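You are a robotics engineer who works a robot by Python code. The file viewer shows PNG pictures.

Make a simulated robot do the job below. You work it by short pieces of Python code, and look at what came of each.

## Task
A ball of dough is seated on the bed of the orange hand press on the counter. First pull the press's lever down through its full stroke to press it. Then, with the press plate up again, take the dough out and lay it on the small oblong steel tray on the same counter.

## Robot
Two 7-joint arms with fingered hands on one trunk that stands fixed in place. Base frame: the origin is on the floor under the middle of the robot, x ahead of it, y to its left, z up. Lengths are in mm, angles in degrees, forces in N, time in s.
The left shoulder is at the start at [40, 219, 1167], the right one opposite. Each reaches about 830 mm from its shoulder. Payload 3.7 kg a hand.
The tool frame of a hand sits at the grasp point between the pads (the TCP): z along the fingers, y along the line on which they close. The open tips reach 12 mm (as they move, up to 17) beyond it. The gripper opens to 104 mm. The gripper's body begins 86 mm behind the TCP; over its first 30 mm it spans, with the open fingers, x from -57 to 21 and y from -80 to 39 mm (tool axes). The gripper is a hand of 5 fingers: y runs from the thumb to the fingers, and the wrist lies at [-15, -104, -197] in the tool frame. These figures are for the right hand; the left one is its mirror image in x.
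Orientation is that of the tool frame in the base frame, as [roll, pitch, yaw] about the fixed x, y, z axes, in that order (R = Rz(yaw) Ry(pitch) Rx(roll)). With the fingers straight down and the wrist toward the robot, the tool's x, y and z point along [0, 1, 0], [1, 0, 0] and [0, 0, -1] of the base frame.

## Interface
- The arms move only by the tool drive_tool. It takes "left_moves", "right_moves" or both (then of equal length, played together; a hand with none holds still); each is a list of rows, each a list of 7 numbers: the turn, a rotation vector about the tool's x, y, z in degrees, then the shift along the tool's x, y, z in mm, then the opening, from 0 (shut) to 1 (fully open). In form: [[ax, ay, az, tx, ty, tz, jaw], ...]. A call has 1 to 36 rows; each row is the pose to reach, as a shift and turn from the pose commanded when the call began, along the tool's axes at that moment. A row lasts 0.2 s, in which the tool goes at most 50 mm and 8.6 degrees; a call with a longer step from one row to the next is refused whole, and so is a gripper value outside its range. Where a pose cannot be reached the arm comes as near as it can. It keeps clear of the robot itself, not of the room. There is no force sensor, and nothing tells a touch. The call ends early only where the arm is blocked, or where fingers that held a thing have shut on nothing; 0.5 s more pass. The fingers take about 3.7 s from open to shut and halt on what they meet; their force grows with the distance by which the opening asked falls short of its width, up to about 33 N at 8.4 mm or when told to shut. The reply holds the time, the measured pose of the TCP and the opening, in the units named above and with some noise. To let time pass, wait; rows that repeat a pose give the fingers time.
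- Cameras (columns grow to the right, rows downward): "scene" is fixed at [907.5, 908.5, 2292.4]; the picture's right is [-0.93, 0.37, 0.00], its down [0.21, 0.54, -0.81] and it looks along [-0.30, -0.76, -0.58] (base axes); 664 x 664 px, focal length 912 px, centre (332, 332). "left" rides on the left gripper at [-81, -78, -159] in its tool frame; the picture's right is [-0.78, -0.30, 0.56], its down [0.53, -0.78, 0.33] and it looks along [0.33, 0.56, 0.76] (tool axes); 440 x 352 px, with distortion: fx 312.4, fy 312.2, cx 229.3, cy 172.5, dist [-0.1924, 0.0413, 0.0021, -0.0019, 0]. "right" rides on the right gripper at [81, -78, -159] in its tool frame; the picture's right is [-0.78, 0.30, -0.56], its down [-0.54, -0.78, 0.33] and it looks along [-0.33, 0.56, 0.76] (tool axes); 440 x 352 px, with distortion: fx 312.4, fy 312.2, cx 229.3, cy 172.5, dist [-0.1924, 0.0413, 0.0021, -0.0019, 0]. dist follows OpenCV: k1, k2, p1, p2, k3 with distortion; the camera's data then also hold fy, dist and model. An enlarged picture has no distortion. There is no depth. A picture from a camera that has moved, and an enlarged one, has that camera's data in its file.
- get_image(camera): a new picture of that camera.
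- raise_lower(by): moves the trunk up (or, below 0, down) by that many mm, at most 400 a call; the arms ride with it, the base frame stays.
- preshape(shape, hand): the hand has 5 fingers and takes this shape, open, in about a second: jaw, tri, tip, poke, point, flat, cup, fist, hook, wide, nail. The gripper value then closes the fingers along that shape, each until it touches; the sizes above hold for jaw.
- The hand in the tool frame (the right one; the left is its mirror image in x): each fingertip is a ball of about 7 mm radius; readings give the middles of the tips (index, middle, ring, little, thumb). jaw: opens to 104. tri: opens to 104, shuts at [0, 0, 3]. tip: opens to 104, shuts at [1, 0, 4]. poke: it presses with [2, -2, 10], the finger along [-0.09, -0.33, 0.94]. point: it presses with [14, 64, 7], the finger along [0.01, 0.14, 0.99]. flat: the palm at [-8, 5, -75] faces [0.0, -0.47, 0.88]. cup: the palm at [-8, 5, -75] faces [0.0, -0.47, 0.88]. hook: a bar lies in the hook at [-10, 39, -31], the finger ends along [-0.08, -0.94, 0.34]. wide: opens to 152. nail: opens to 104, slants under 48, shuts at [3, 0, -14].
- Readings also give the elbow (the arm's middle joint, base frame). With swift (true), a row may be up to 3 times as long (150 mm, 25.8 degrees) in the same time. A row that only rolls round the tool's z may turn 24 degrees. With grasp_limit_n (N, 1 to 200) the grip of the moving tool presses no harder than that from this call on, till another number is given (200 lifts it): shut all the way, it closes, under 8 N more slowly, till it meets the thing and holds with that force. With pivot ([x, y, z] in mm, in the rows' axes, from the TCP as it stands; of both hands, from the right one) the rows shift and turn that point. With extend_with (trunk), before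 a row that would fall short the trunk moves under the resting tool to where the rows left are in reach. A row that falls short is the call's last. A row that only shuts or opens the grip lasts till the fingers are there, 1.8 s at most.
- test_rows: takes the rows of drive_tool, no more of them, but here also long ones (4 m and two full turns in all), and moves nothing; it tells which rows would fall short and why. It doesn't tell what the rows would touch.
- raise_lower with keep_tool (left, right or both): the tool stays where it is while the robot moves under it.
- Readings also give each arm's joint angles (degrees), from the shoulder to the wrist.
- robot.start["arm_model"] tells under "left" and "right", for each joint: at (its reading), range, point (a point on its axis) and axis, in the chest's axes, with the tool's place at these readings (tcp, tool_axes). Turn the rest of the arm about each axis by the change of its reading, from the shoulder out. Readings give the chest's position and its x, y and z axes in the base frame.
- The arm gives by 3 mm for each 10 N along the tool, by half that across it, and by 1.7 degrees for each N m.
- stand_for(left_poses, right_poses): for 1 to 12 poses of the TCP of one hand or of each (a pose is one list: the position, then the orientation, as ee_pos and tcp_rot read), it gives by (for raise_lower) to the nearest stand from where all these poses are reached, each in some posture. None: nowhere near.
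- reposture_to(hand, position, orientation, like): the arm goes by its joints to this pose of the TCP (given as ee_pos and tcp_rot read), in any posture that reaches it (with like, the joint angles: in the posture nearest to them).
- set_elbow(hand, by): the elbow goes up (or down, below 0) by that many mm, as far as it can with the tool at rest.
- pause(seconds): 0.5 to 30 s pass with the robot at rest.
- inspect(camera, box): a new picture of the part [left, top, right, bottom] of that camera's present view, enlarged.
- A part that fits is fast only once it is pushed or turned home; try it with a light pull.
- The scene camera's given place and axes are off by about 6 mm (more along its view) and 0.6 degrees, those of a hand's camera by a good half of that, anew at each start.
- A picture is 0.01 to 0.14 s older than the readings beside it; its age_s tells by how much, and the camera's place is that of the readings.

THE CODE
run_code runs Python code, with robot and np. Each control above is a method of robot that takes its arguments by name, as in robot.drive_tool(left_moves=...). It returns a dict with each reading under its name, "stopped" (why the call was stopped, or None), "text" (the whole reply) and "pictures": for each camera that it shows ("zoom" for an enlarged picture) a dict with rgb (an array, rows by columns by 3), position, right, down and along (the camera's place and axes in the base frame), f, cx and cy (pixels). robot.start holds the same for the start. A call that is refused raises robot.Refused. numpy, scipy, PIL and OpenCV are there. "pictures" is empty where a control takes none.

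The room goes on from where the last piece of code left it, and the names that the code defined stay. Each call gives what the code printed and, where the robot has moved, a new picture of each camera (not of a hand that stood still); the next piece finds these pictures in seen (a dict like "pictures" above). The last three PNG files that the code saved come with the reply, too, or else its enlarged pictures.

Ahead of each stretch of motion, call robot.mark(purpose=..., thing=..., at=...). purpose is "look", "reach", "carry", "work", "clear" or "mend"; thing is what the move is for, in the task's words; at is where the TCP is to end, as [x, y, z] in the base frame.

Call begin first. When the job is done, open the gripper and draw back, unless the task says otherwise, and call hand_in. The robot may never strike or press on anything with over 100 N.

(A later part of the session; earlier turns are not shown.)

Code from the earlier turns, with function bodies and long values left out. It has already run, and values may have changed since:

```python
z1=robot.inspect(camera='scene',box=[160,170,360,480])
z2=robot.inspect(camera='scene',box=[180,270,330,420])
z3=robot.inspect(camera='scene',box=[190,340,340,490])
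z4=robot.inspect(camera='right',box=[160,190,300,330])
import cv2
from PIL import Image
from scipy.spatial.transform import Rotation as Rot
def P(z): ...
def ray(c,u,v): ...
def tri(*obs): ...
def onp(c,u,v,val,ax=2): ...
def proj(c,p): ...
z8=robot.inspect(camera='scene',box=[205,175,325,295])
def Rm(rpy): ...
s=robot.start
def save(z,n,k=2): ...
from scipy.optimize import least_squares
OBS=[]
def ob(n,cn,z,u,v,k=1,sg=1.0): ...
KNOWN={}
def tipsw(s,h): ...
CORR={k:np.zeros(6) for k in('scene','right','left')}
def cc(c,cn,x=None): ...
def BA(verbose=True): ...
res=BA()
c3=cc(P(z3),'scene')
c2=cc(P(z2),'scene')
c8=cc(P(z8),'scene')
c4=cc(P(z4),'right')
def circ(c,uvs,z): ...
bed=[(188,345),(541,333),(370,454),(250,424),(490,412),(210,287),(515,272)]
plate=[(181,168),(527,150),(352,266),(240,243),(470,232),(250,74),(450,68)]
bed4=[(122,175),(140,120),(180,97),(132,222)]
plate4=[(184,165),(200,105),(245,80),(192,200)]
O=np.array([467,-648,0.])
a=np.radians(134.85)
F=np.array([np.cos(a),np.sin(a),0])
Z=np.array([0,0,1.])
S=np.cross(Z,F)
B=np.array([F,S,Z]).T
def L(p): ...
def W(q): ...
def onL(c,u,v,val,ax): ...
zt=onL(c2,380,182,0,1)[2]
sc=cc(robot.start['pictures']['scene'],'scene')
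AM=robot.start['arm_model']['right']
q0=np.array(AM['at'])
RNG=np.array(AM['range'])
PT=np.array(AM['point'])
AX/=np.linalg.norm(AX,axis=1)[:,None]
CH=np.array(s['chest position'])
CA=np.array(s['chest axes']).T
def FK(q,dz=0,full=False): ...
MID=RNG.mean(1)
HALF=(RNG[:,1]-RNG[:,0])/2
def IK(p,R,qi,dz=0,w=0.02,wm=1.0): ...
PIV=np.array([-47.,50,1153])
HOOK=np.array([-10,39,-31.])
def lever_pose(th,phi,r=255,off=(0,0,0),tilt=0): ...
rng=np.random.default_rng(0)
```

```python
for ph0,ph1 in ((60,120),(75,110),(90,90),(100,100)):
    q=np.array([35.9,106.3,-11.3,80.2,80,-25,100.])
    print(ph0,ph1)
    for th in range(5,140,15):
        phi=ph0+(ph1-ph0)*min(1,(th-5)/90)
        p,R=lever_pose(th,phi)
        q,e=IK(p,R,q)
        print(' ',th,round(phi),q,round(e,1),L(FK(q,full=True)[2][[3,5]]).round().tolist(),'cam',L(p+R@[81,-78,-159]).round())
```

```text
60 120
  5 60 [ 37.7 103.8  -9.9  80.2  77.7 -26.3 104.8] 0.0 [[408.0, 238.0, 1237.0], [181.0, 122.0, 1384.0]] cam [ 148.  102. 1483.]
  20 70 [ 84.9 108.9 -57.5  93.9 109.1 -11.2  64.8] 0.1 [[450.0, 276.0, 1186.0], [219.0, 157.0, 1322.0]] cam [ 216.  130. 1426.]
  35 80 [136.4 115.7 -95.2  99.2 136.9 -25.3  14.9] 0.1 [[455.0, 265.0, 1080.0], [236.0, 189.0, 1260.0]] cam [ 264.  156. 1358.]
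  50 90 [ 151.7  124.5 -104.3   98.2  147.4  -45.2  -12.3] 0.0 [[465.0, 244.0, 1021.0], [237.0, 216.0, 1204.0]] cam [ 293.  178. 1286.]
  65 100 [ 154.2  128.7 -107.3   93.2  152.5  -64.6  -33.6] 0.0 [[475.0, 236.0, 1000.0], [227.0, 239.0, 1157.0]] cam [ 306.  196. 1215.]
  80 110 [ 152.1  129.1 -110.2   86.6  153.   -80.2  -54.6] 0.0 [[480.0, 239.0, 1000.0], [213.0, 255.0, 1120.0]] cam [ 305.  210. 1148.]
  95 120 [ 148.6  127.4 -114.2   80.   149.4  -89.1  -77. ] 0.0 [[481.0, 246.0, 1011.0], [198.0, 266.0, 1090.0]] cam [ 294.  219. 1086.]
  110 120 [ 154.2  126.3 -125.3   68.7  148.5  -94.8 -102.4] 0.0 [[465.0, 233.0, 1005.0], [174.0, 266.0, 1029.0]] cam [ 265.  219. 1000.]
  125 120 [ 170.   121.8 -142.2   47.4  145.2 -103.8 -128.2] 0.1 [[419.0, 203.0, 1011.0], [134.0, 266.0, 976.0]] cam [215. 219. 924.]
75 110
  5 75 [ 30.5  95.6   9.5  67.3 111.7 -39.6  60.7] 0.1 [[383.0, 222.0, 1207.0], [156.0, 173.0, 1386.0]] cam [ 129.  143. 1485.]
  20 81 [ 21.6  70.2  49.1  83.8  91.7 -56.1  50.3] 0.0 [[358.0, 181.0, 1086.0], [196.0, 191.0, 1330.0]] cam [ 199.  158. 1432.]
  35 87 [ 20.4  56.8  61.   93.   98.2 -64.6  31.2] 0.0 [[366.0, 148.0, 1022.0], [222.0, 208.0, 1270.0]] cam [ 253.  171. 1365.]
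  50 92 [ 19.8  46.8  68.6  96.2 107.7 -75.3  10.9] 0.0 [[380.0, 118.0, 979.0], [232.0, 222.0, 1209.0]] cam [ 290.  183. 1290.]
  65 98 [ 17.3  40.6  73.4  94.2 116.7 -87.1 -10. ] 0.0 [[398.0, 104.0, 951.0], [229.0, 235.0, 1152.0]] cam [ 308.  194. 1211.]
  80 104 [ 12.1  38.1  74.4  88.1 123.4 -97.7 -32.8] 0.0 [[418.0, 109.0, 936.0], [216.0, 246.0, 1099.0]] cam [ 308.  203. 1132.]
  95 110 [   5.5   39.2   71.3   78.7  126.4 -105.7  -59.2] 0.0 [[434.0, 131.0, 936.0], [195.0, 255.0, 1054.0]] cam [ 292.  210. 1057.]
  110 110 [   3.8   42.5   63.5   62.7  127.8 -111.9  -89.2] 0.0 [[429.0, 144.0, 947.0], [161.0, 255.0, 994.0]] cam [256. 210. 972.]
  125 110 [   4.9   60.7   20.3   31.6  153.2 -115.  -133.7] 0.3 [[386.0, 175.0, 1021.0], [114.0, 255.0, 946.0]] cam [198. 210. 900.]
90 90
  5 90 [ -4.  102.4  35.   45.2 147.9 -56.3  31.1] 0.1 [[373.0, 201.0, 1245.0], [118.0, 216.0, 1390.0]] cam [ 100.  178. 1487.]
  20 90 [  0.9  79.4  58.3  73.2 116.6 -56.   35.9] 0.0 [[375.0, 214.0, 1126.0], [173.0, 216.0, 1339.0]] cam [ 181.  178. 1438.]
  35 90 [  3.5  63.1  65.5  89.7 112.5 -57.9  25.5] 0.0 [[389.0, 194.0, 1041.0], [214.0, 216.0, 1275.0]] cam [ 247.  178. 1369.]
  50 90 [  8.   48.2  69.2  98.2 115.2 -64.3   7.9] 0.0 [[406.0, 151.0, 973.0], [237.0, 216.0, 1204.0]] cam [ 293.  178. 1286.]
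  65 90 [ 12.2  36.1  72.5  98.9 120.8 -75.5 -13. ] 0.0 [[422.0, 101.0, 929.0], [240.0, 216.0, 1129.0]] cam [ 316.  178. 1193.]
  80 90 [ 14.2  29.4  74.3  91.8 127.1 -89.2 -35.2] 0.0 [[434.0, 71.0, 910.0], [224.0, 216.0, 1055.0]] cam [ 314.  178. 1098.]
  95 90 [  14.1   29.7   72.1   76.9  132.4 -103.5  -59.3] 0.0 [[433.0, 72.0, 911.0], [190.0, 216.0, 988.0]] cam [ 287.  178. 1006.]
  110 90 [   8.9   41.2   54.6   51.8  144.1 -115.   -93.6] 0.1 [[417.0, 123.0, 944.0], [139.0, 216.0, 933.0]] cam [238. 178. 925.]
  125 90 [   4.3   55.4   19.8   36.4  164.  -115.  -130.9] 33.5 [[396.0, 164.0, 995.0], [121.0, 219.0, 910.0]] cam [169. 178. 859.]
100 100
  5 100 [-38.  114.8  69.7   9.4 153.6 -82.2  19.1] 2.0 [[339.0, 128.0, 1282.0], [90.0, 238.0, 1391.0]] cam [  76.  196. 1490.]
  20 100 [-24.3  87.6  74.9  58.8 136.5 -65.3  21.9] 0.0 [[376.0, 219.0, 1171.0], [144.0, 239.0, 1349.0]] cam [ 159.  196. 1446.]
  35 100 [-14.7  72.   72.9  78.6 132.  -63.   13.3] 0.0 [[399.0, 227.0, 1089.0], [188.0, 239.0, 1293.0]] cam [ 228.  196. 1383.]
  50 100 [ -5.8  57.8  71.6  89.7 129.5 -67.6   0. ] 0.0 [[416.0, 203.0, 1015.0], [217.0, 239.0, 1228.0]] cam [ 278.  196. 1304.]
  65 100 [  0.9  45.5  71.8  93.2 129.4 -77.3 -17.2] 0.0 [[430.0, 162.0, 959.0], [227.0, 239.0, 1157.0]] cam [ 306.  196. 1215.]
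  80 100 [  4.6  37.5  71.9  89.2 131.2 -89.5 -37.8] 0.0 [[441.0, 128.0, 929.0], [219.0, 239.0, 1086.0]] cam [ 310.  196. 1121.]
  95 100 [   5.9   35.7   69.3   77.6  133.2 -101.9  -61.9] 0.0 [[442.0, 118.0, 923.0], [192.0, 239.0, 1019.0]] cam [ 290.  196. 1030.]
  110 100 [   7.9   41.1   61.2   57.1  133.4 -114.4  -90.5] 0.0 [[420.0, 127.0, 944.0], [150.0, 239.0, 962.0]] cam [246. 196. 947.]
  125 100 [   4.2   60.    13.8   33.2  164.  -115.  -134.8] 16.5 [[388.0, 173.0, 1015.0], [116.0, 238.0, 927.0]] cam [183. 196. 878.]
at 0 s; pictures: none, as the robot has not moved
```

```python
pg,Rg=lever_pose(5,65)
robot.mark(purpose='reach',thing="the press's lever",at=pg.round().tolist())
st=robot.preshape(shape='hook',hand='right');print(st['text'])
zh=robot.inspect(camera='scene',box=[360,160,470,270])
```

```text
t: 1.6
left_ee_pos: [288.9, -54.0, 1489.5]
left_tcp_rot: [-179.9, 0.0, 90.1]
left_opening: 103.8
left_shape: jaw
left_fingertips: [[-6.0, 58.8, 2.8], [11.2, 59.7, 4.3], [28.5, 60.4, -0.8], [42.2, 57.5, -18.6], [0.1, -58.6, 2.0]]
left_joint angles: [166.4, -10.5, -97.0, 31.1, 123.7, -115.2, 47.1]
left_elbow: [117.1, 142.2, 1469.4]
right_ee_pos: [275.1, -326.1, 1489.7]
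right_tcp_rot: [-180.0, -0.1, 90.0]
right_opening: 39.9
right_shape: hook
right_fingertips: [[8.4, 33.5, -16.3], [-10.1, 39.1, -9.1], [-27.6, 34.9, -12.8], [-46.7, 25.2, -28.3], [49.1, 48.5, -42.2]]
right_joint angles: [5.6, 145.6, 45.9, 59.2, 130.9, -110.3, 13.6]
right_elbow: [26.9, -387.7, 1437.2]
trunk travel left (down, up): [-404.0, 67.0]
chest position: [-0.8, -0.9, 1167.0]
chest axes: [[1.0, 0.0, 0.0001], [0.0, 1.0, 0.0018], [-0.0001, -0.0018, 1.0]]
at 2 s; pictures: scene, right, 017_zoom.png
```

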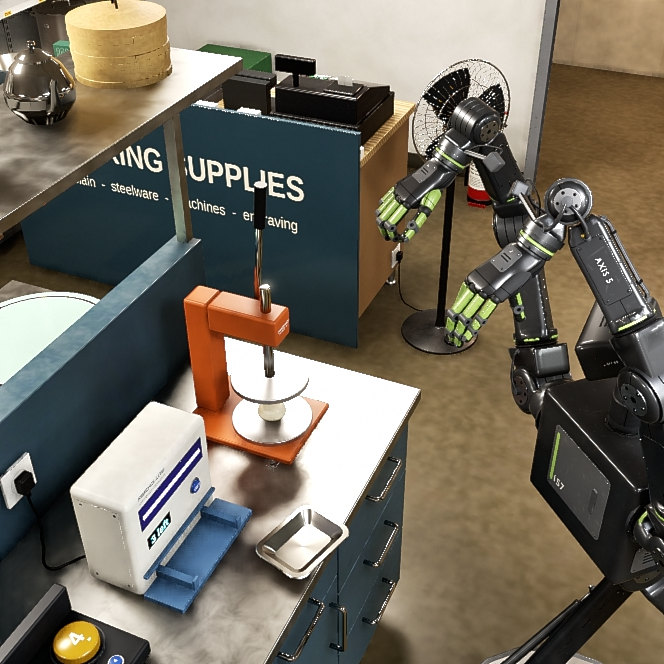

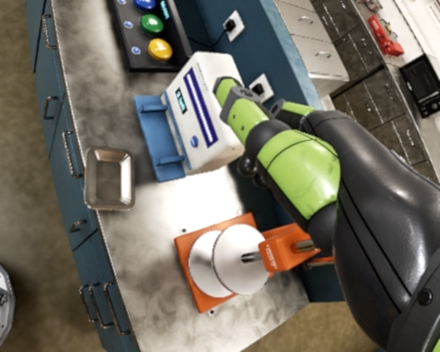

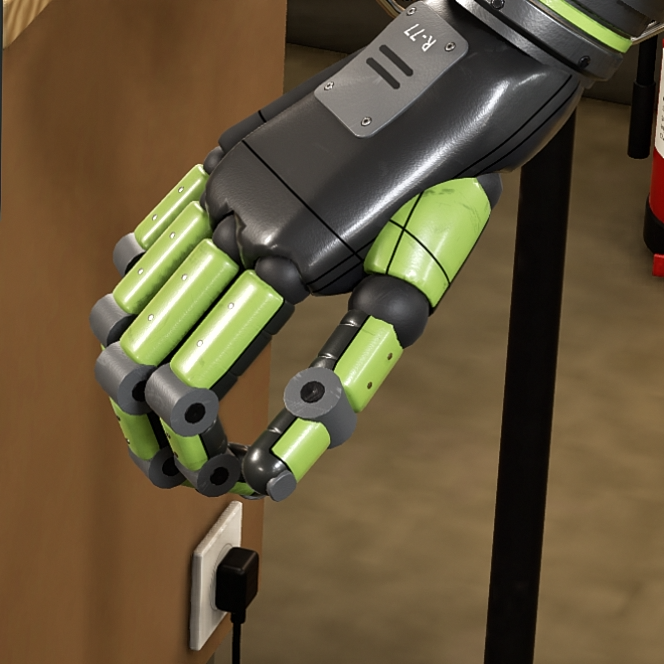

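```python
zi=robot.inspect(camera='right',box=[255,215,345,290]);save(zi,'a.png',3)
zj=robot.inspect(camera='right',box=[165,195,345,330]);save(zj,'b.png',3)
```

```text
at 2 s; pictures: a.png, b.png
```

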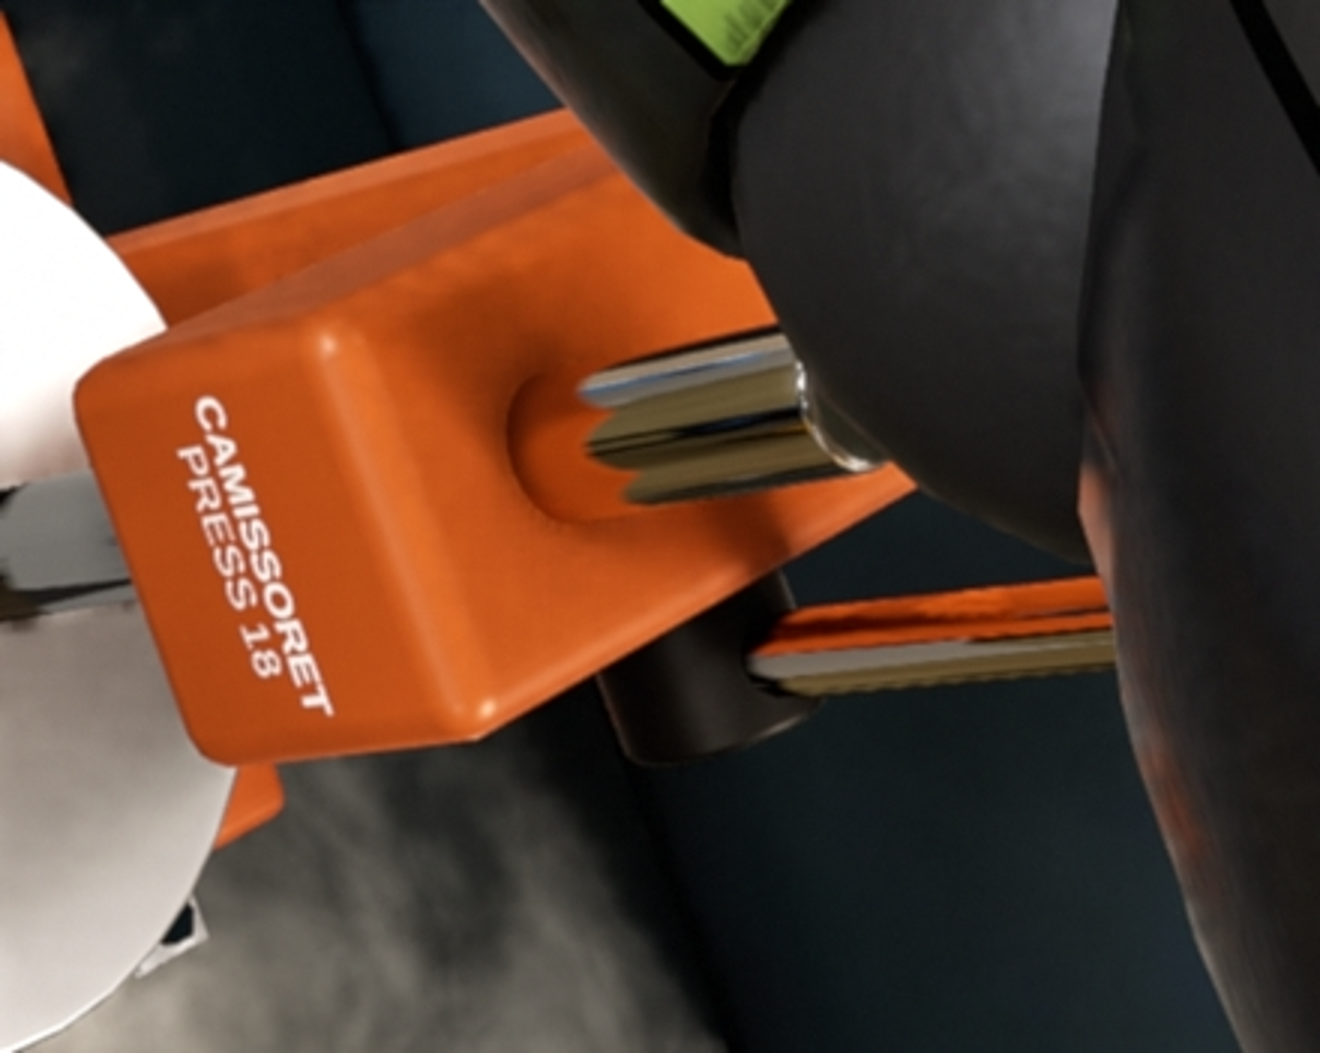

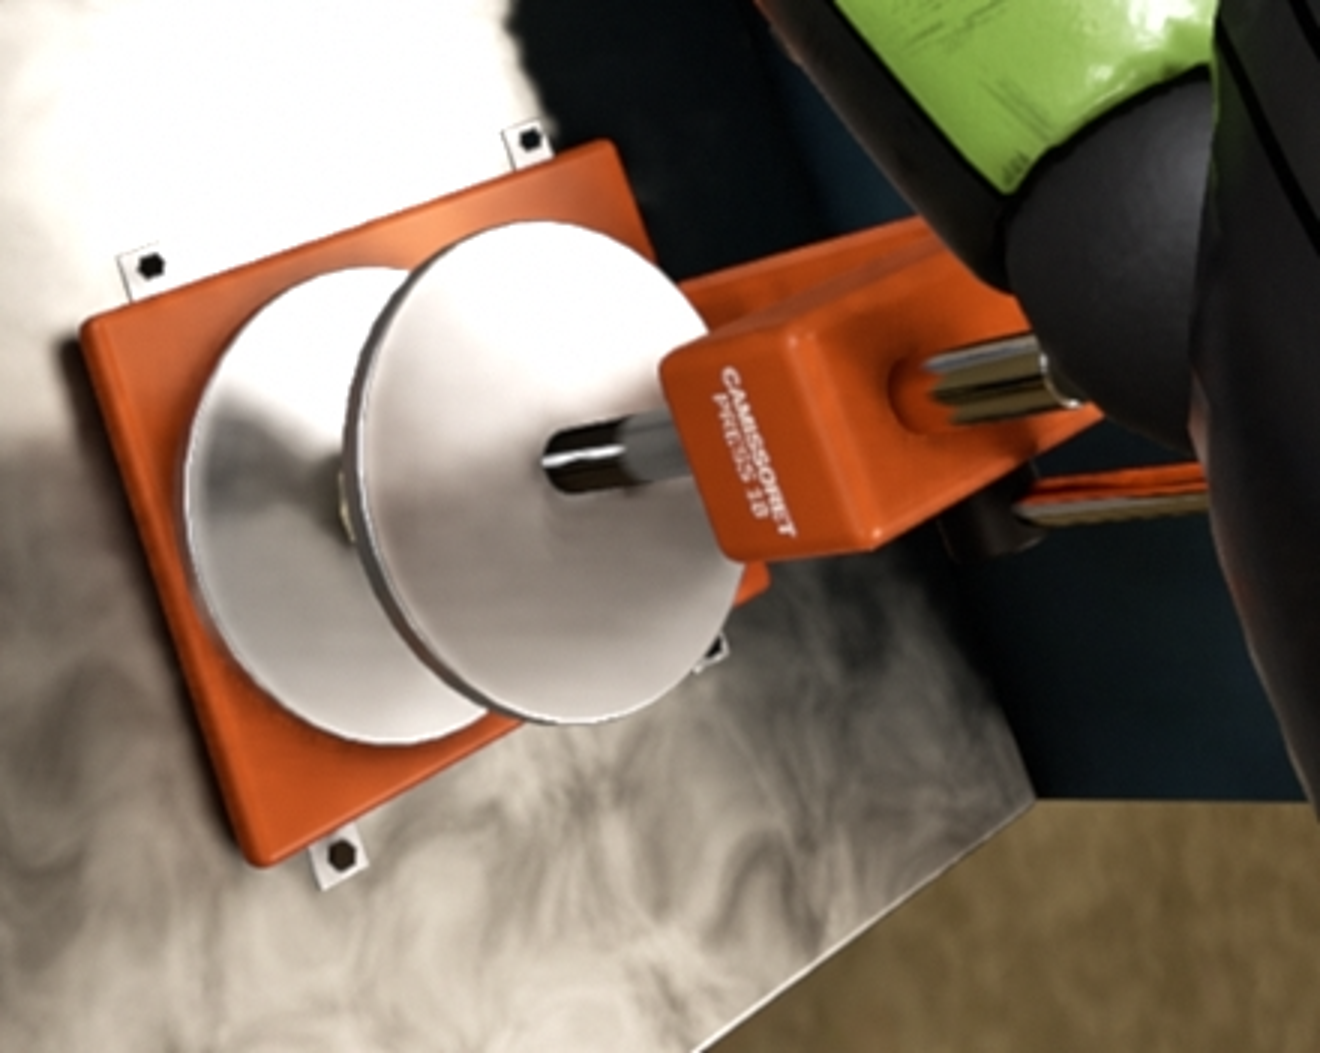

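```python
ob('hC','scene',z2,436,276,1,1.5);ob('hC','right',zi,209,413,3,1.5)
ob('hT','scene',z2,480,222,1,1.5);ob('hT','right',zi,326,706,3,1.5)
ob('ramplate','scene',z3,352,156,1,2);ob('ramplate','right',zj,573,460,3,1)
ob('ff','scene',z3,611,283,1,3);ob('ff','right',zj,262,860,3,1.5)
res=BA(False)
for n in res:print(n,L(res[n]))
c3=cc(P(z3),'scene');c2=cc(P(z2),'scene');c8=cc(P(z8),'scene');ci=cc(P(zi),'right')
def plane(c,a,b):
    o,d1=ray(c,*a);_,d2=ray(c,*b);n=np.cross(d1,d2);return o,n/np.linalg.norm(n)
def hit(c,uv,pl):
    o,d=ray(c,*uv);return o+d*((pl[0]-o)@pl[1])/(d@pl[1])
pl1=plane(c8,(307,52),(291,600));pl2=plane(ci,(820/3,651/3),(1105/3,623/3))
print('rod',L(hit(ci,(820/3,651/3),pl1)),L(hit(ci,(1105/3,623/3),pl1)),'hub',L(hit(ci,(705/3,662/3),pl1)))
print('top',L(hit(c8,(307,52),pl2)),L(hit(c8,(300.5,288),pl2)))
ch=cc(P(zh),'scene');R=Rm(st['right_tcp_rot']);p=np.array(st['right_ee_pos'])
for n,uv,x in(('pip',(195,411),21),('dip',(217,476),19),('mcp',(275,280),14),('thumb ip',(313,392),50),('thumb tip',(268,468),49),('thumb mcp',(390,305),35),('thumb cmc',(475,190),10)):
    print(n,(hit(ch,uv,(p+R[:,0]*x,R[:,0]))-p)@R)
```

```text
b4 [  53.9 -702.9  900.9]
bl [  91.6 -544.5  873.3]
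bolt [  63.6 -123.6  868.4]
br [  91.7 -274.3  874.3]
d1 [   3.1 -508.   986.9]
d2 [   3.6 -507.8  958.1]
d3 [   4.3 -430.9  959.5]
d4 [   4.5 -431.   988.7]
dot [  -5.2 -694.   918.6]
ff [100.4  99.  877.4]
fn [ 100.5 -110.5  872.5]
hC [  44.1  -26.7 1155.8]
hT [  44.    21.1 1157.2]
ramplate [   2.5   -4.2 1010.4]
tray [ 226.2 -307.7  859.3]
w1 [   3.8 -518.7 1071.4]
w2 [   4.1 -519.  1017.7]
w3 [   4.1 -301.4 1017.8]
rod [ -44.2   46.1 1178.2] [ -38.8   46.3 1239.1] hub [ -46.6   45.9 1150.8]
top [ -19.5   47.1 1458. ] [ -28.1   46.7 1358.1]
pip [ 21.   59.1 -46.5]
dip [ 19.   50.7 -22.8]
mcp [ 14.   32.7 -78.7]
thumb ip [ 50.   37.3 -62.9]
thumb tip [ 49.   49.5 -41.1]
thumb mcp [ 35.    7.4 -76.2]
thumb cmc [ 10.  -30.3 -92.5]
at 2 s; pictures: none, as the robot has not moved
```

```python
from scipy.spatial.transform import Slerp
PIV=np.array([-46.5,46.5,1152.]);RH=272
def hp(th,phi,y,z,r=RH):
    return lever_pose(th,phi,r,off=np.array([-10,y,z])-HOOK)
def meas(st):return np.array(st['right_ee_pos']),Rm(st['right_tcp_rot'])
CMD=[np.array([275.2,-326.0,1489.6]),Rm([180,-0.1,90])]
def rows_of(path,jaw):
    p0,R0=CMD;jaw=np.broadcast_to(jaw,len(path))
    return [[*map(float,Rot.from_matrix(R0.T@R).as_rotvec(degrees=True)),*map(float,R0.T@(p-p0)),float(j)] for (p,R),j in zip(path,jaw)]
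def steps(path):
    pp=[CMD]+list(path)
    return max(np.linalg.norm(a[0]-b[0]) for a,b in zip(pp,pp[1:])),max(np.degrees(Rot.from_matrix(a[1].T@b[1]).magnitude()) for a,b in zip(pp,pp[1:]))
def report(st):
    p,R=meas(st)
    print('stopped',st['stopped'],'t',st['t'],'L',L(p),'err(tool)',CMD[1].T@(p-CMD[0]),'rot',Rot.from_matrix(CMD[1].T@R).as_rotvec(degrees=True))
    print('open',st['right_opening'],'tips',st['right_fingertips'],'\nq',st['right_joint angles'],'elbow',L(st['right_elbow']),'chest',st['chest position'])
def go(path,jaw,**kw):
    global st
    st=robot.drive_tool(right_moves=rows_of(path,jaw),**kw)
    CMD[:]=path[-1];report(st)
    if st['stopped']:print(st['text'])
    return st
def ease(n):
    t=np.arange(1,n+1)/n;return 0.5*t+0.5*(3*t*t-2*t**3)
def bez(ps,t):
    ps=[np.array(p,float) for p in ps]
    while len(ps)>1:ps=[a*(1-t)+b*t for a,b in zip(ps,ps[1:])]
    return ps[0]
def seg(a,b,n,via=()):
    sl=Slerp([0,1],Rot.from_matrix([a[1],b[1]]))
    return [(bez([a[0],*via,b[0]],t),sl(min(t,1)).as_matrix()) for t in ease(n)]
def sim(path,q=None,dz=0,every=3):
    q=np.array(st['right_joint angles']) if q is None else q
    for i,(p,R) in enumerate(path):
        q,e=IK(p,R,q,dz,w=0.05)
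        if i%every==0 or i==len(path)-1:print(i,q,round(e,1),'tcp',L(p).round(),'elb,wr',L(FK(q,dz,True)[2][[3,5]]).round().tolist())
    return q
pre=hp(5,60,-15,45)
path=seg(CMD,pre,20,via=[W([190,110,1440])])
print(steps(path));sim(path)
print(robot.test_rows(right_moves=rows_of(path,1))['text'])
```

```text
(np.float64(27.08031067961853), np.float64(6.940673507550574))
0 [   7.1  142.    45.8   60.9  129.  -109.2   14.8] 0.0 tcp [ 354.  -80. 1487.] elb,wr [[489.0, 142.0, 1426.0], [418.0, 13.0, 1680.0]]
3 [  13.   131.2   43.5   64.8  123.2 -104.5   20. ] 0.0 tcp [ 310.  -35. 1475.] elb,wr [[469.0, 187.0, 1385.0], [383.0, 88.0, 1648.0]]
6 [ 20.8 119.5  39.6  66.4 115.4 -97.9  25.9] 0.0 tcp [ 251.   14. 1462.] elb,wr [[447.0, 222.0, 1330.0], [342.0, 167.0, 1598.0]]
9 [ 28.2 108.2  36.5  66.5 105.6 -89.3  33.5] 0.0 tcp [ 183.   55. 1450.] elb,wr [[422.0, 237.0, 1272.0], [298.0, 226.0, 1538.0]]
12 [ 33.   98.   35.4  66.7  94.7 -78.7  43.6] 0.0 tcp [ 113.   82. 1441.] elb,wr [[397.0, 232.0, 1223.0], [256.0, 249.0, 1480.0]]
15 [ 32.8  91.   34.5  66.9  86.  -65.5  55.7] 0.0 tcp [  48.   93. 1435.] elb,wr [[379.0, 220.0, 1191.0], [216.0, 242.0, 1434.0]]
18 [ 29.   89.7  30.5  66.1  82.4 -51.   68.9] 0.0 tcp [  -1.   94. 1433.] elb,wr [[374.0, 216.0, 1183.0], [183.0, 219.0, 1406.0]]
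19 [ 27.3  90.3  28.9  65.6  82.1 -46.9  73. ] 0.0 tcp [ -12.   93. 1432.] elb,wr [[374.0, 216.0, 1185.0], [175.0, 212.0, 1401.0]]
every row is in reach
right fingertips at the last pose, as now bent (base frame): [[403.0, -757.0, 1444.0], [412.0, -761.0, 1427.0], [409.0, -759.0, 1408.0], [393.0, -755.0, 1388.0], [379.0, -775.0, 1485.0]]
at 2 s; pictures: scene
```

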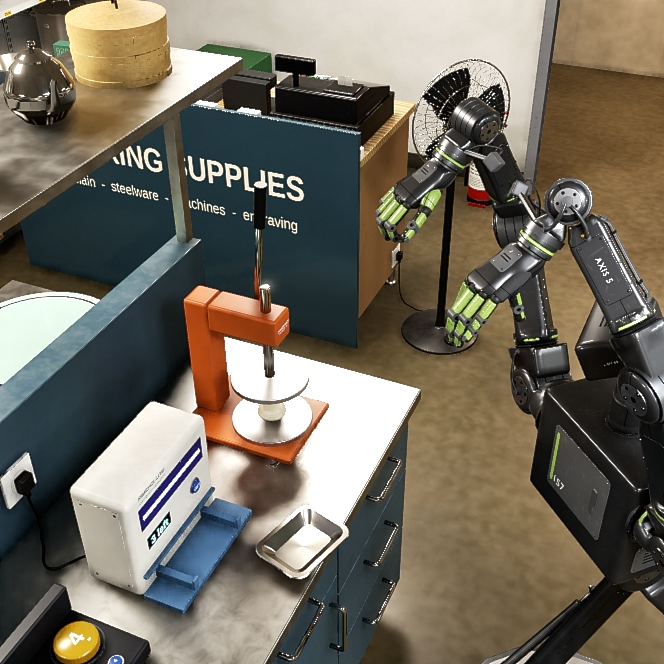

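```python
sc=cc(robot.start['pictures']['scene'],'scene')
sh=onL(sc,241,58,260,1);print('shelf corner',sh,'wall top',onL(sc,200,240,260,1))
hc=W(PIV+272*np.array([np.sin(.088),0,np.cos(.088)]))
rel=np.array([R.T@(hc-p) for p,R in path]);print(rel[-8:])
if sh[0]<-110 and rel[-8:,2].min()>35:
    go(path,1)
```

```text
shelf corner [-167.1  260.  1629.3] wall top [-320.   260.  1147.4]
[[-27.3 118.5  71.2]
 [-18.4  93.8  74.1]
 [-12.9  69.6  74. ]
 [-10.1  47.1  71.1]
 [ -9.   27.   65.9]
 [ -9.    9.8  59.2]
 [ -9.4  -4.3  51.9]
 [-10.  -15.2  44.9]]
stopped None t 6.7 L [ -12.3   90.5 1434.6] err(tool) [ 2.5 -1.2  2.2] rot [ 0.1  0.1 -0.1]
open 39.8 tips [[8.2, 32.4, -17.4], [-10.0, 37.0, -10.6], [-27.8, 31.5, -16.1], [-45.7, 21.5, -30.9], [50.2, 47.9, -43.0]] 
q [30.3, 90.6, 25.8, 67.1, 81.3, -47.1, 74.7] elbow [ 371.8  214.8 1186. ] chest [0.5, -3.1, 1166.1]
at 7 s; pictures: scene, right
```

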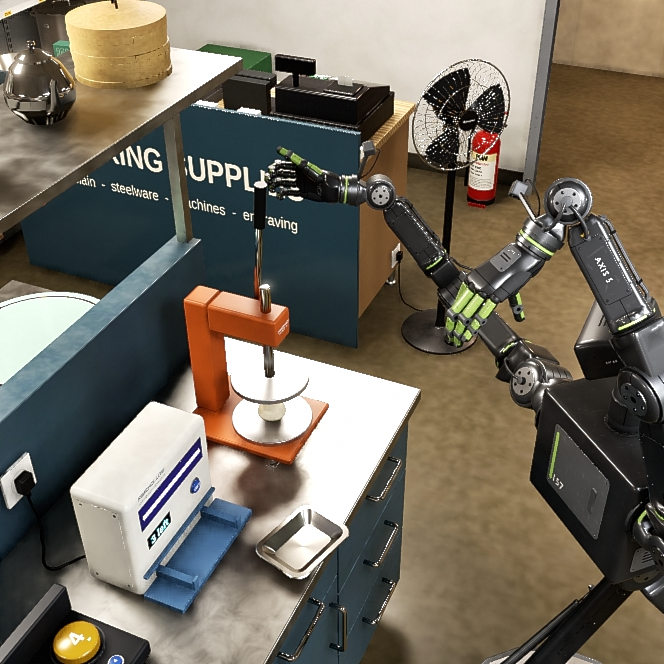

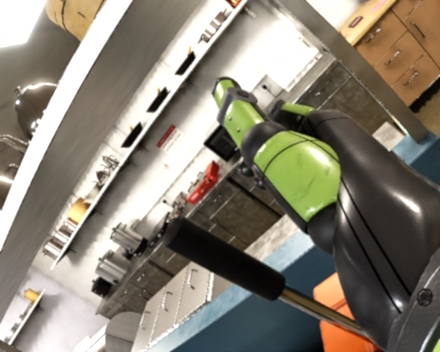

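```python
zk=robot.inspect(camera='right',box=[150,200,380,350]);ck=cc(P(zk),'right')
def lev(th,r):return W(PIV+r*np.array([np.sin(np.radians(th)),0,np.cos(np.radians(th))]))
def overlay(c,ps,n,k=3):
    im=cv2.resize(c['rgb'],None,fx=k,fy=k,interpolation=cv2.INTER_CUBIC)
    for p in ps:
        u=proj(c,p)*k;cv2.circle(im,tuple(int(a) for a in u),3,(255,0,0),-1)
    Image.fromarray(im).save(n)
overlay(ck,[lev(5.06,r) for r in (307,207,150,100)],'a.png')
zl=robot.inspect(camera='scene',box=[240,130,360,250]);overlay(cc(P(zl),'scene'),list(tipsw(st,'right'))+[lev(5.06,307)],'b.png',2)
```

```text
at 7 s; pictures: a.png, b.png
```

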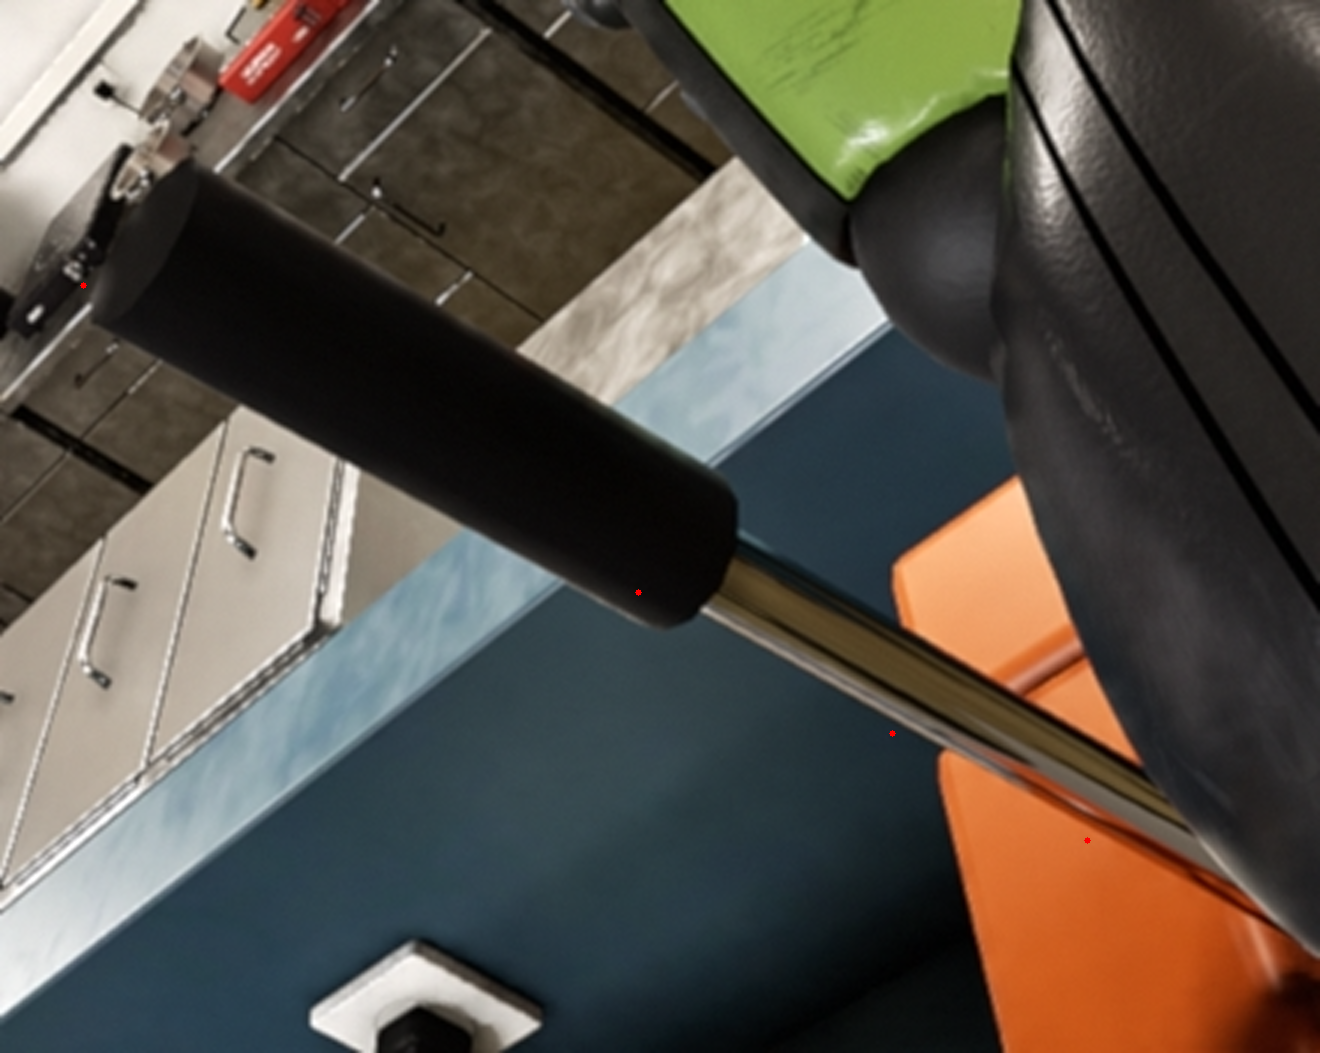

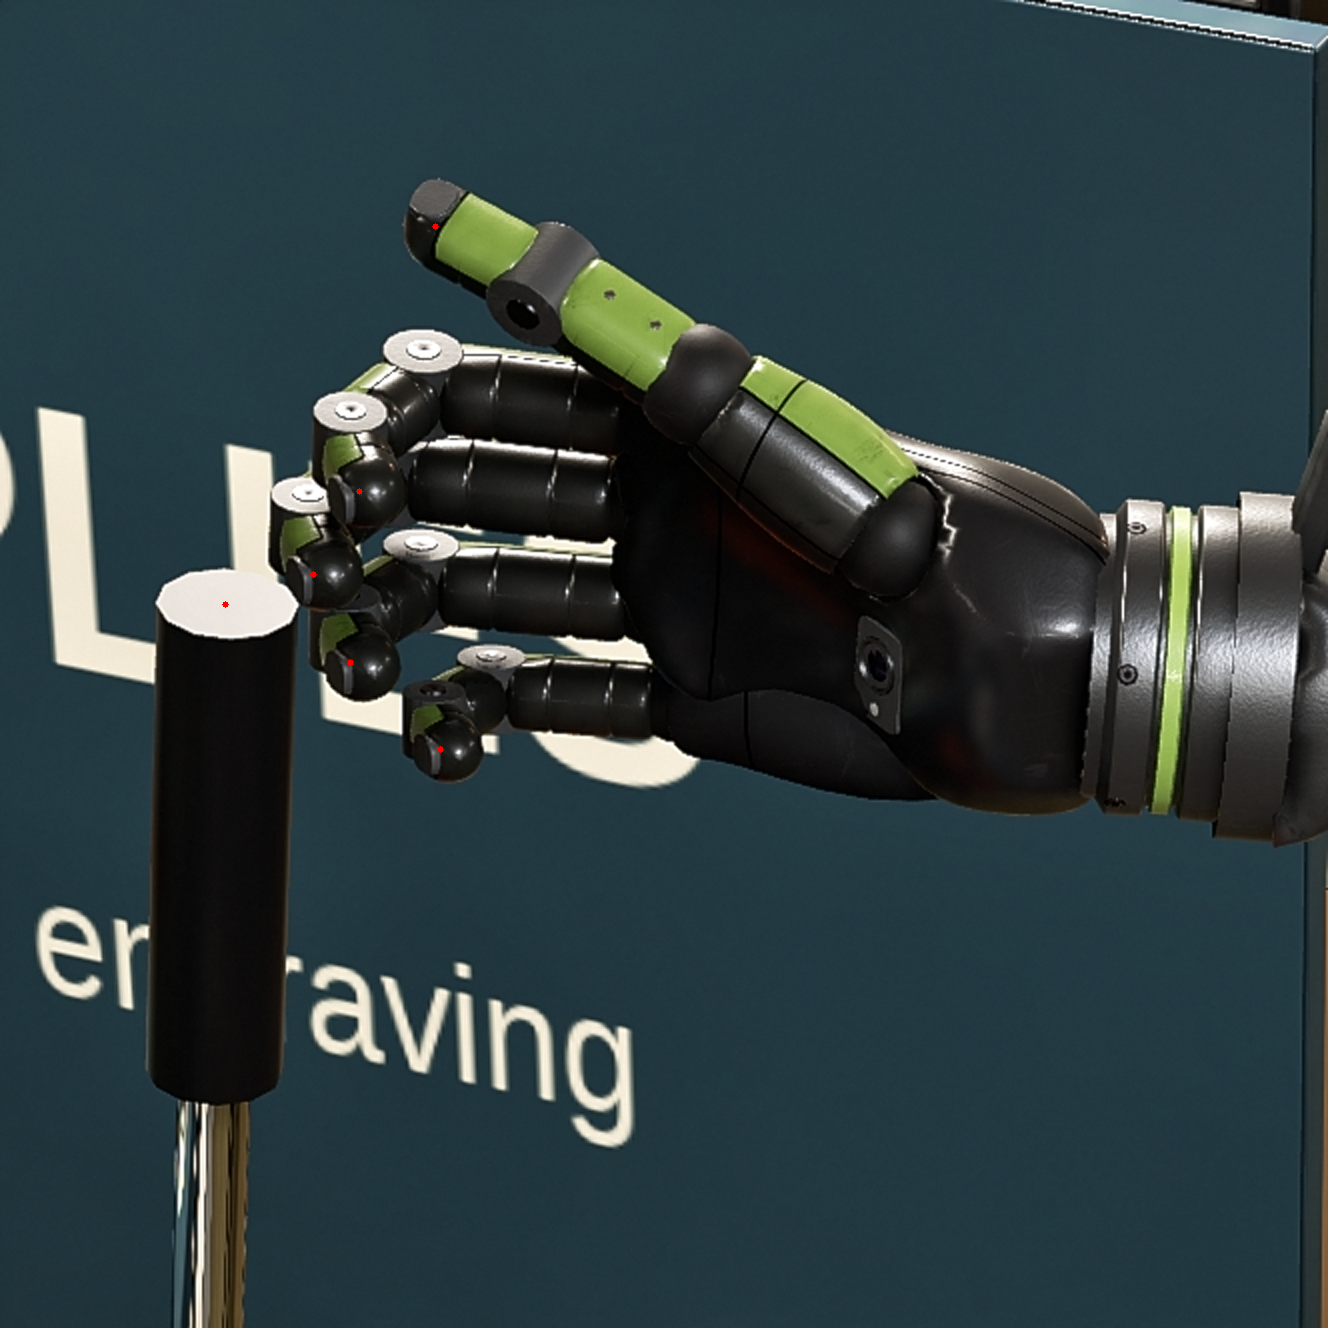

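```python
ob('gt','scene',z8,307,52,1,1.5);ob('gt','right',zk,142,244,3,1.5)
ob('gb','scene',z8,300.5,287,1,2);ob('gb','right',zk,686,547,3,2)
ob('coltop','scene',z2,84,72,1,4);ob('coltop','right',zk,897,570,3,2);OBS=OBS[:-2]
tw=tipsw(st,'right')
for i,uv in enumerate([(366,490),(324,572),(362,663),(448,746),(442,228)]):
    KNOWN['t1_%d'%i]=tw[i];ob('t1_%d'%i,'scene',zl,*uv,2,5)
res=BA(False);print({k:np.round(v,2).tolist() for k,v in CORR.items()})
for n in res:print(n,L(res[n]))
for n,k,c,u,v,sg in OBS:
    e=(proj(cc(c,k),{**res,**KNOWN}[n])-[u,v])/sg
    if np.abs(e).max()>1.5:print(n,k,e)
c8=cc(P(z8),'scene');ci=cc(P(zi),'right');ck=cc(P(zk),'right')
pl1=plane(c8,(307,52),(291,600));pl2=plane(ci,(820/3,651/3),(1105/3,623/3))
print('rod',L(hit(ci,(820/3,651/3),pl1)),L(hit(ci,(1105/3,623/3),pl1)),'hub',L(hit(ci,(705/3,662/3),pl1)))
print(L(hit(ck,(1165/3,825/3),pl1)),L(hit(ck,(1165/3,825/3),pl2)))
p,R=meas(st);print('grip in tool',R.T@(res['gt']-p),R.T@(res['gb']-p))
```

```text
{'scene': [-0.13, -0.52, 0.2, 0.3, 3.96, -11.03], 'right': [0.01, -0.15, -0.37, -1.6, 2.16, -3.71], 'left': [0.06, -0.18, 0.13, 0.22, -0.95, 6.82]}
b4 [  52.7 -704.1  898.4]
bl [  90.4 -545.2  870.6]
bolt [  61.8 -122.9  865.2]
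br [  90.2 -274.2  871.5]
d1 [   1.6 -508.7  984.7]
d2 [   2.1 -508.5  955.7]
d3 [   2.7 -431.3  957.1]
d4 [   3.  -431.4  986.5]
dot [  -6.6 -695.2  916.2]
ff [ 98.2 101.  873.8]
fn [  98.7 -109.6  869.5]
gb [ -33.8   53.6 1353.7]
gt [ -24.3   52.9 1454.1]
hC [  42.   -25.6 1153.7]
hT [  41.8   22.4 1155.1]
ramplate [   0.1   -2.9 1007.7]
tray [ 225.2 -307.6  856.6]
w1 [   2.4 -519.5 1069.5]
w2 [   2.6 -519.7 1015.7]
w3 [   2.4 -301.5 1015.6]
br scene [1.6 1.1]
br right [ 2.4 -0.2]
rod [ -46.7   47.5 1176.4] [ -41.3   47.6 1237.7] hub [ -49.1   47.3 1148.9]
[ -44.4   53.2 1234.9] [ -49.3   49.7 1227.9]
grip in tool [18.3 -6.8 39.4] [-82.6  -6.   39. ]
at 7 s; pictures: none, as the robot has not moved
```

```python
PIV=np.array([-51.3,52.5,1148.5])
end=hp(5.1,62,16,-49)
path=seg(CMD,end,10,via=[hp(5.1,61,-12,-15)[0],hp(5.1,62,-16,-49)[0]])
hc=lev(5.1,272);print(np.array([R.T@(hc-p) for p,R in path]),steps(path))
robot.mark(purpose='reach',thing="the press's lever",at=end[0].round().tolist())
go(path,1)
zl=robot.inspect(camera='scene',box=[210,140,330,260])
```

```text
[[-13.2  -9.1  31.2]
 [-12.4  -9.7  17.5]
 [-11.6 -10.3   2.5]
 [-11.  -10.2 -12.1]
 [-10.5  -9.  -24.9]
 [-10.2  -6.3 -35.2]
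 [-10.1  -1.8 -42.4]
 [-10.    4.  -46.6]
 [-10.   10.4 -48.6]
 [-10.   16.  -49. ]] (np.float64(15.022866995138907), np.float64(0.2483097750533057))
stopped None t 9.3 L [ -34.6    0.4 1433.3] err(tool) [ 3.2 -0.8  1.1] rot [-0. -0. -0.]
open 40.1 tips [[8.2, 32.4, -17.4], [-10.0, 37.0, -10.6], [-27.8, 31.5, -16.1], [-45.7, 21.5, -30.9], [50.2, 47.9, -43.0]] 
q [10.7, 103.9, 17.4, 69.0, 91.4, -26.2, 89.4] elbow [ 386.4  212.5 1253.3] chest [0.1, -3.1, 1166.1]
at 9 s; pictures: scene, right, 028_zoom.png
```

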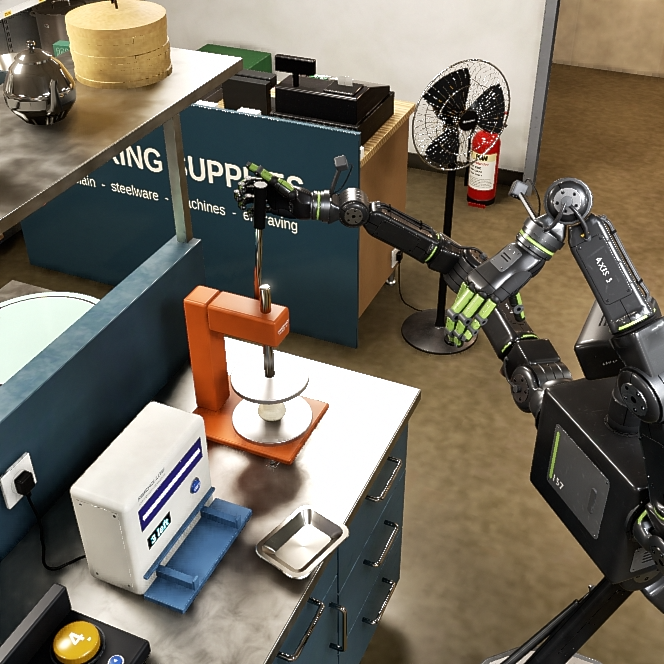

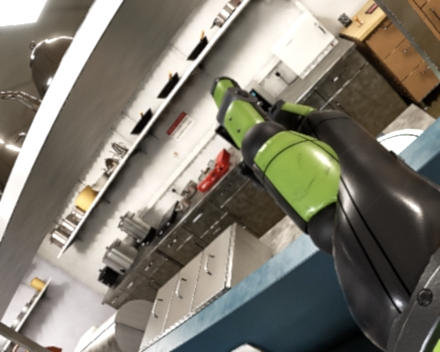

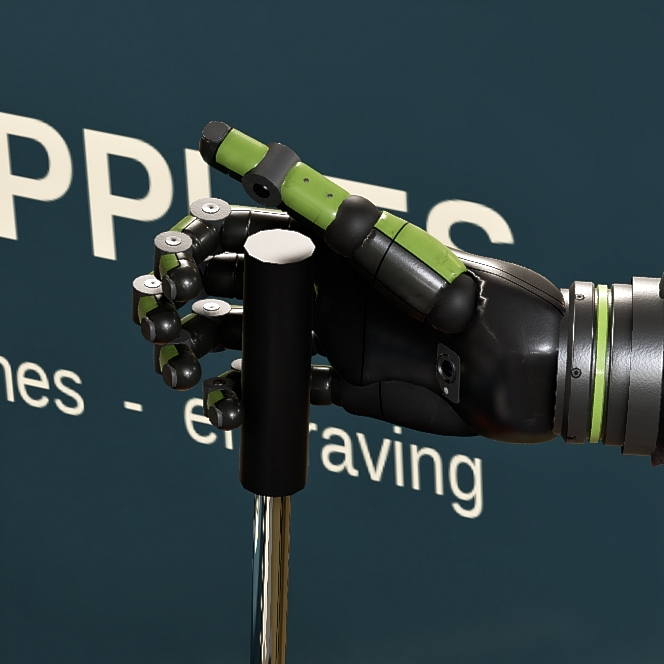

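```python
go([hp(5.1,62,18,-49)],0.55)
zl=robot.inspect(camera='scene',box=[210,140,330,260])
```

```text
stopped None t 10.0 L [ -32.5   -0.7 1431.6] err(tool) [ 1.7 -1.3  1. ] rot [ 0.1  0.1 -0.2]
open 28.7 tips [[6.3, 15.4, -28.0], [-10.3, 18.8, -22.5], [-28.4, 12.8, -28.4], [-47.1, 19.8, -32.0], [50.2, 47.9, -43.0]] 
q [11.2, 103.7, 17.1, 69.6, 90.7, -26.3, 90.0] elbow [ 384.5  212.6 1249. ] chest [0.2, -3.5, 1166.1]
at 10 s; pictures: scene, right, 031_zoom.png
```

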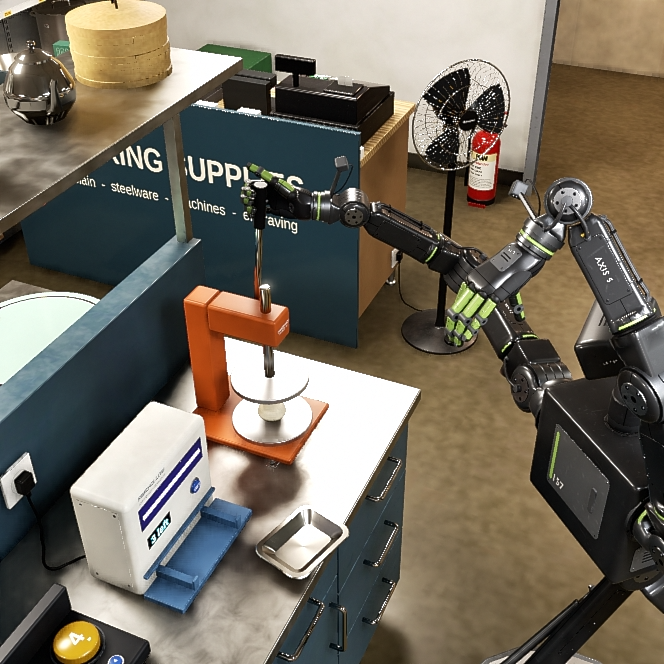

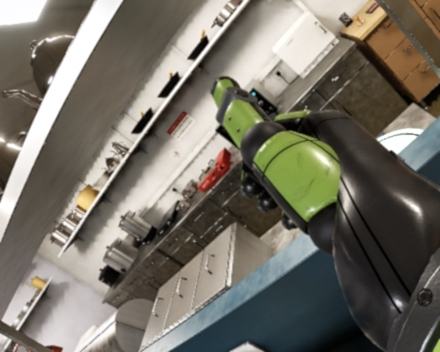

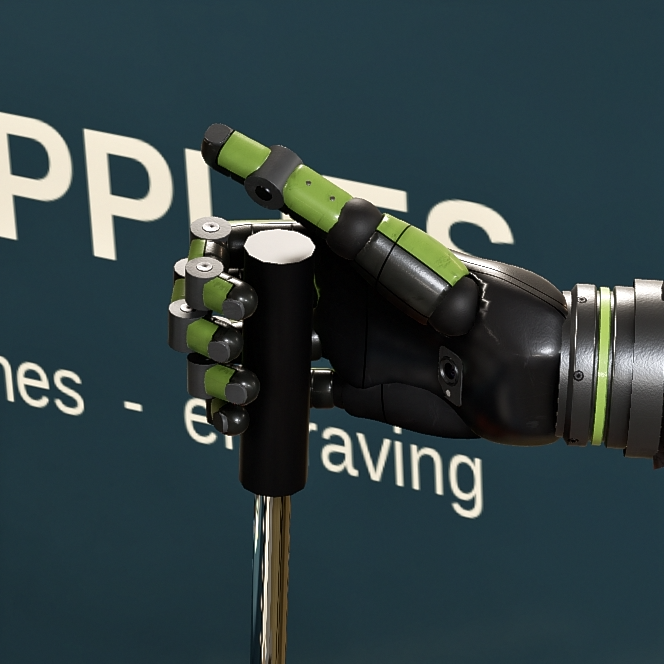

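```python
def phi_of(th):return 62+58*min(1,(th-5.1)/90)
HY,HZ=19,-48
def arc(a,b,n):return [hp(a+(b-a)*t,phi_of(a+(b-a)*t),HY,HZ) for t in ease(n)]
path=arc(5.1,55,14);print(steps(path))
robot.mark(purpose='work',thing="the press's lever",at=path[-1][0].round().tolist())
go(path,0.55)
zl=robot.inspect(camera='scene',box=[190,220,420,450])
```

```text
(np.float64(24.39069570666861), np.float64(5.278371957893945))
stopped None t 13.3 L [ 194.4    3.5 1295.4] err(tool) [3.6 2.  2.4] rot [ 0.3  0.6 -0.7]
open 22.8 tips [[7.7, 9.5, -33.9], [-10.3, 9.1, -32.4], [-27.0, 6.2, -35.5], [-45.3, 17.3, -32.9], [50.4, 46.4, -42.3]] 
q [24.3, 45.1, 66.1, 98.5, 107.7, -77.3, 7.6] elbow [368.8 102.2 979.2] chest [-0.2, -3.2, 1167.4]
at 13 s; pictures: scene, right, 034_zoom.png
```

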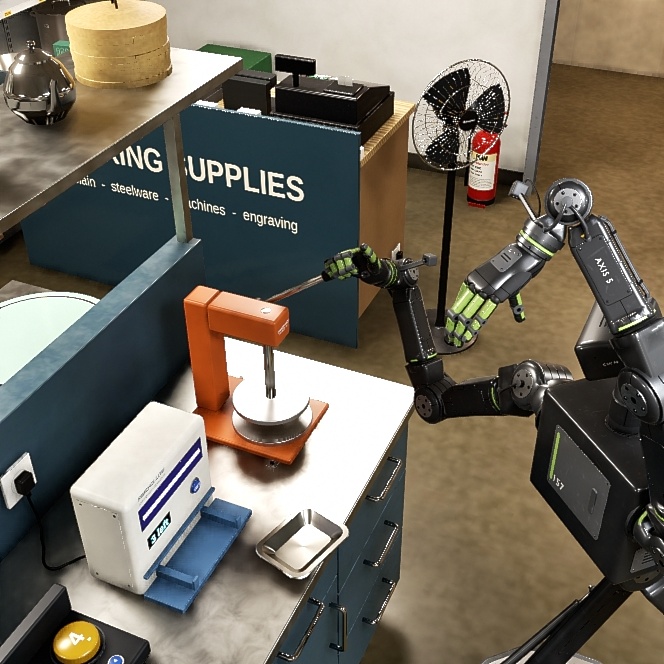

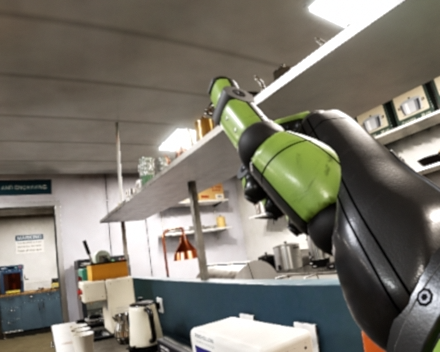

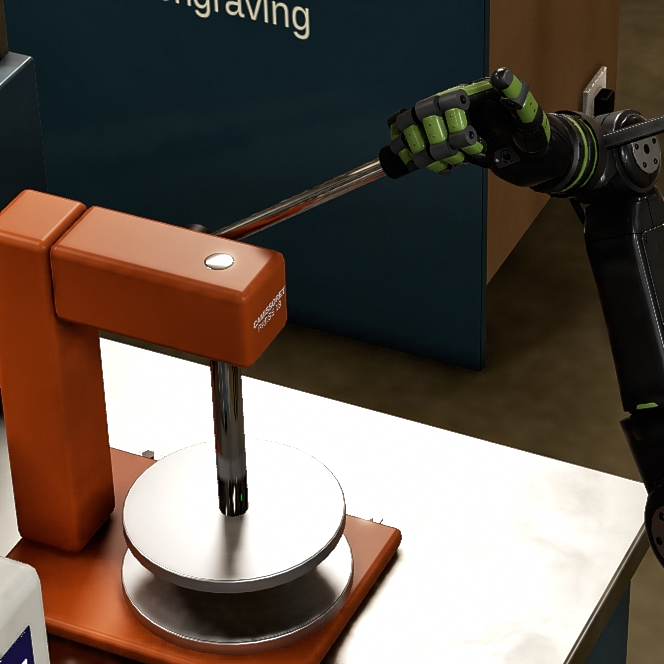

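```python
zp=robot.inspect(camera='scene',box=[215,345,325,455]);save(zp,'a.png',2)
zq=robot.inspect(camera='scene',box=[255,220,385,350]);overlay(cc(P(zq),'scene'),[lev(55,r) for r in (0,50,100,150,207,307)],'b.png',2)
```

```text
at 13 s; pictures: a.png, b.png
```

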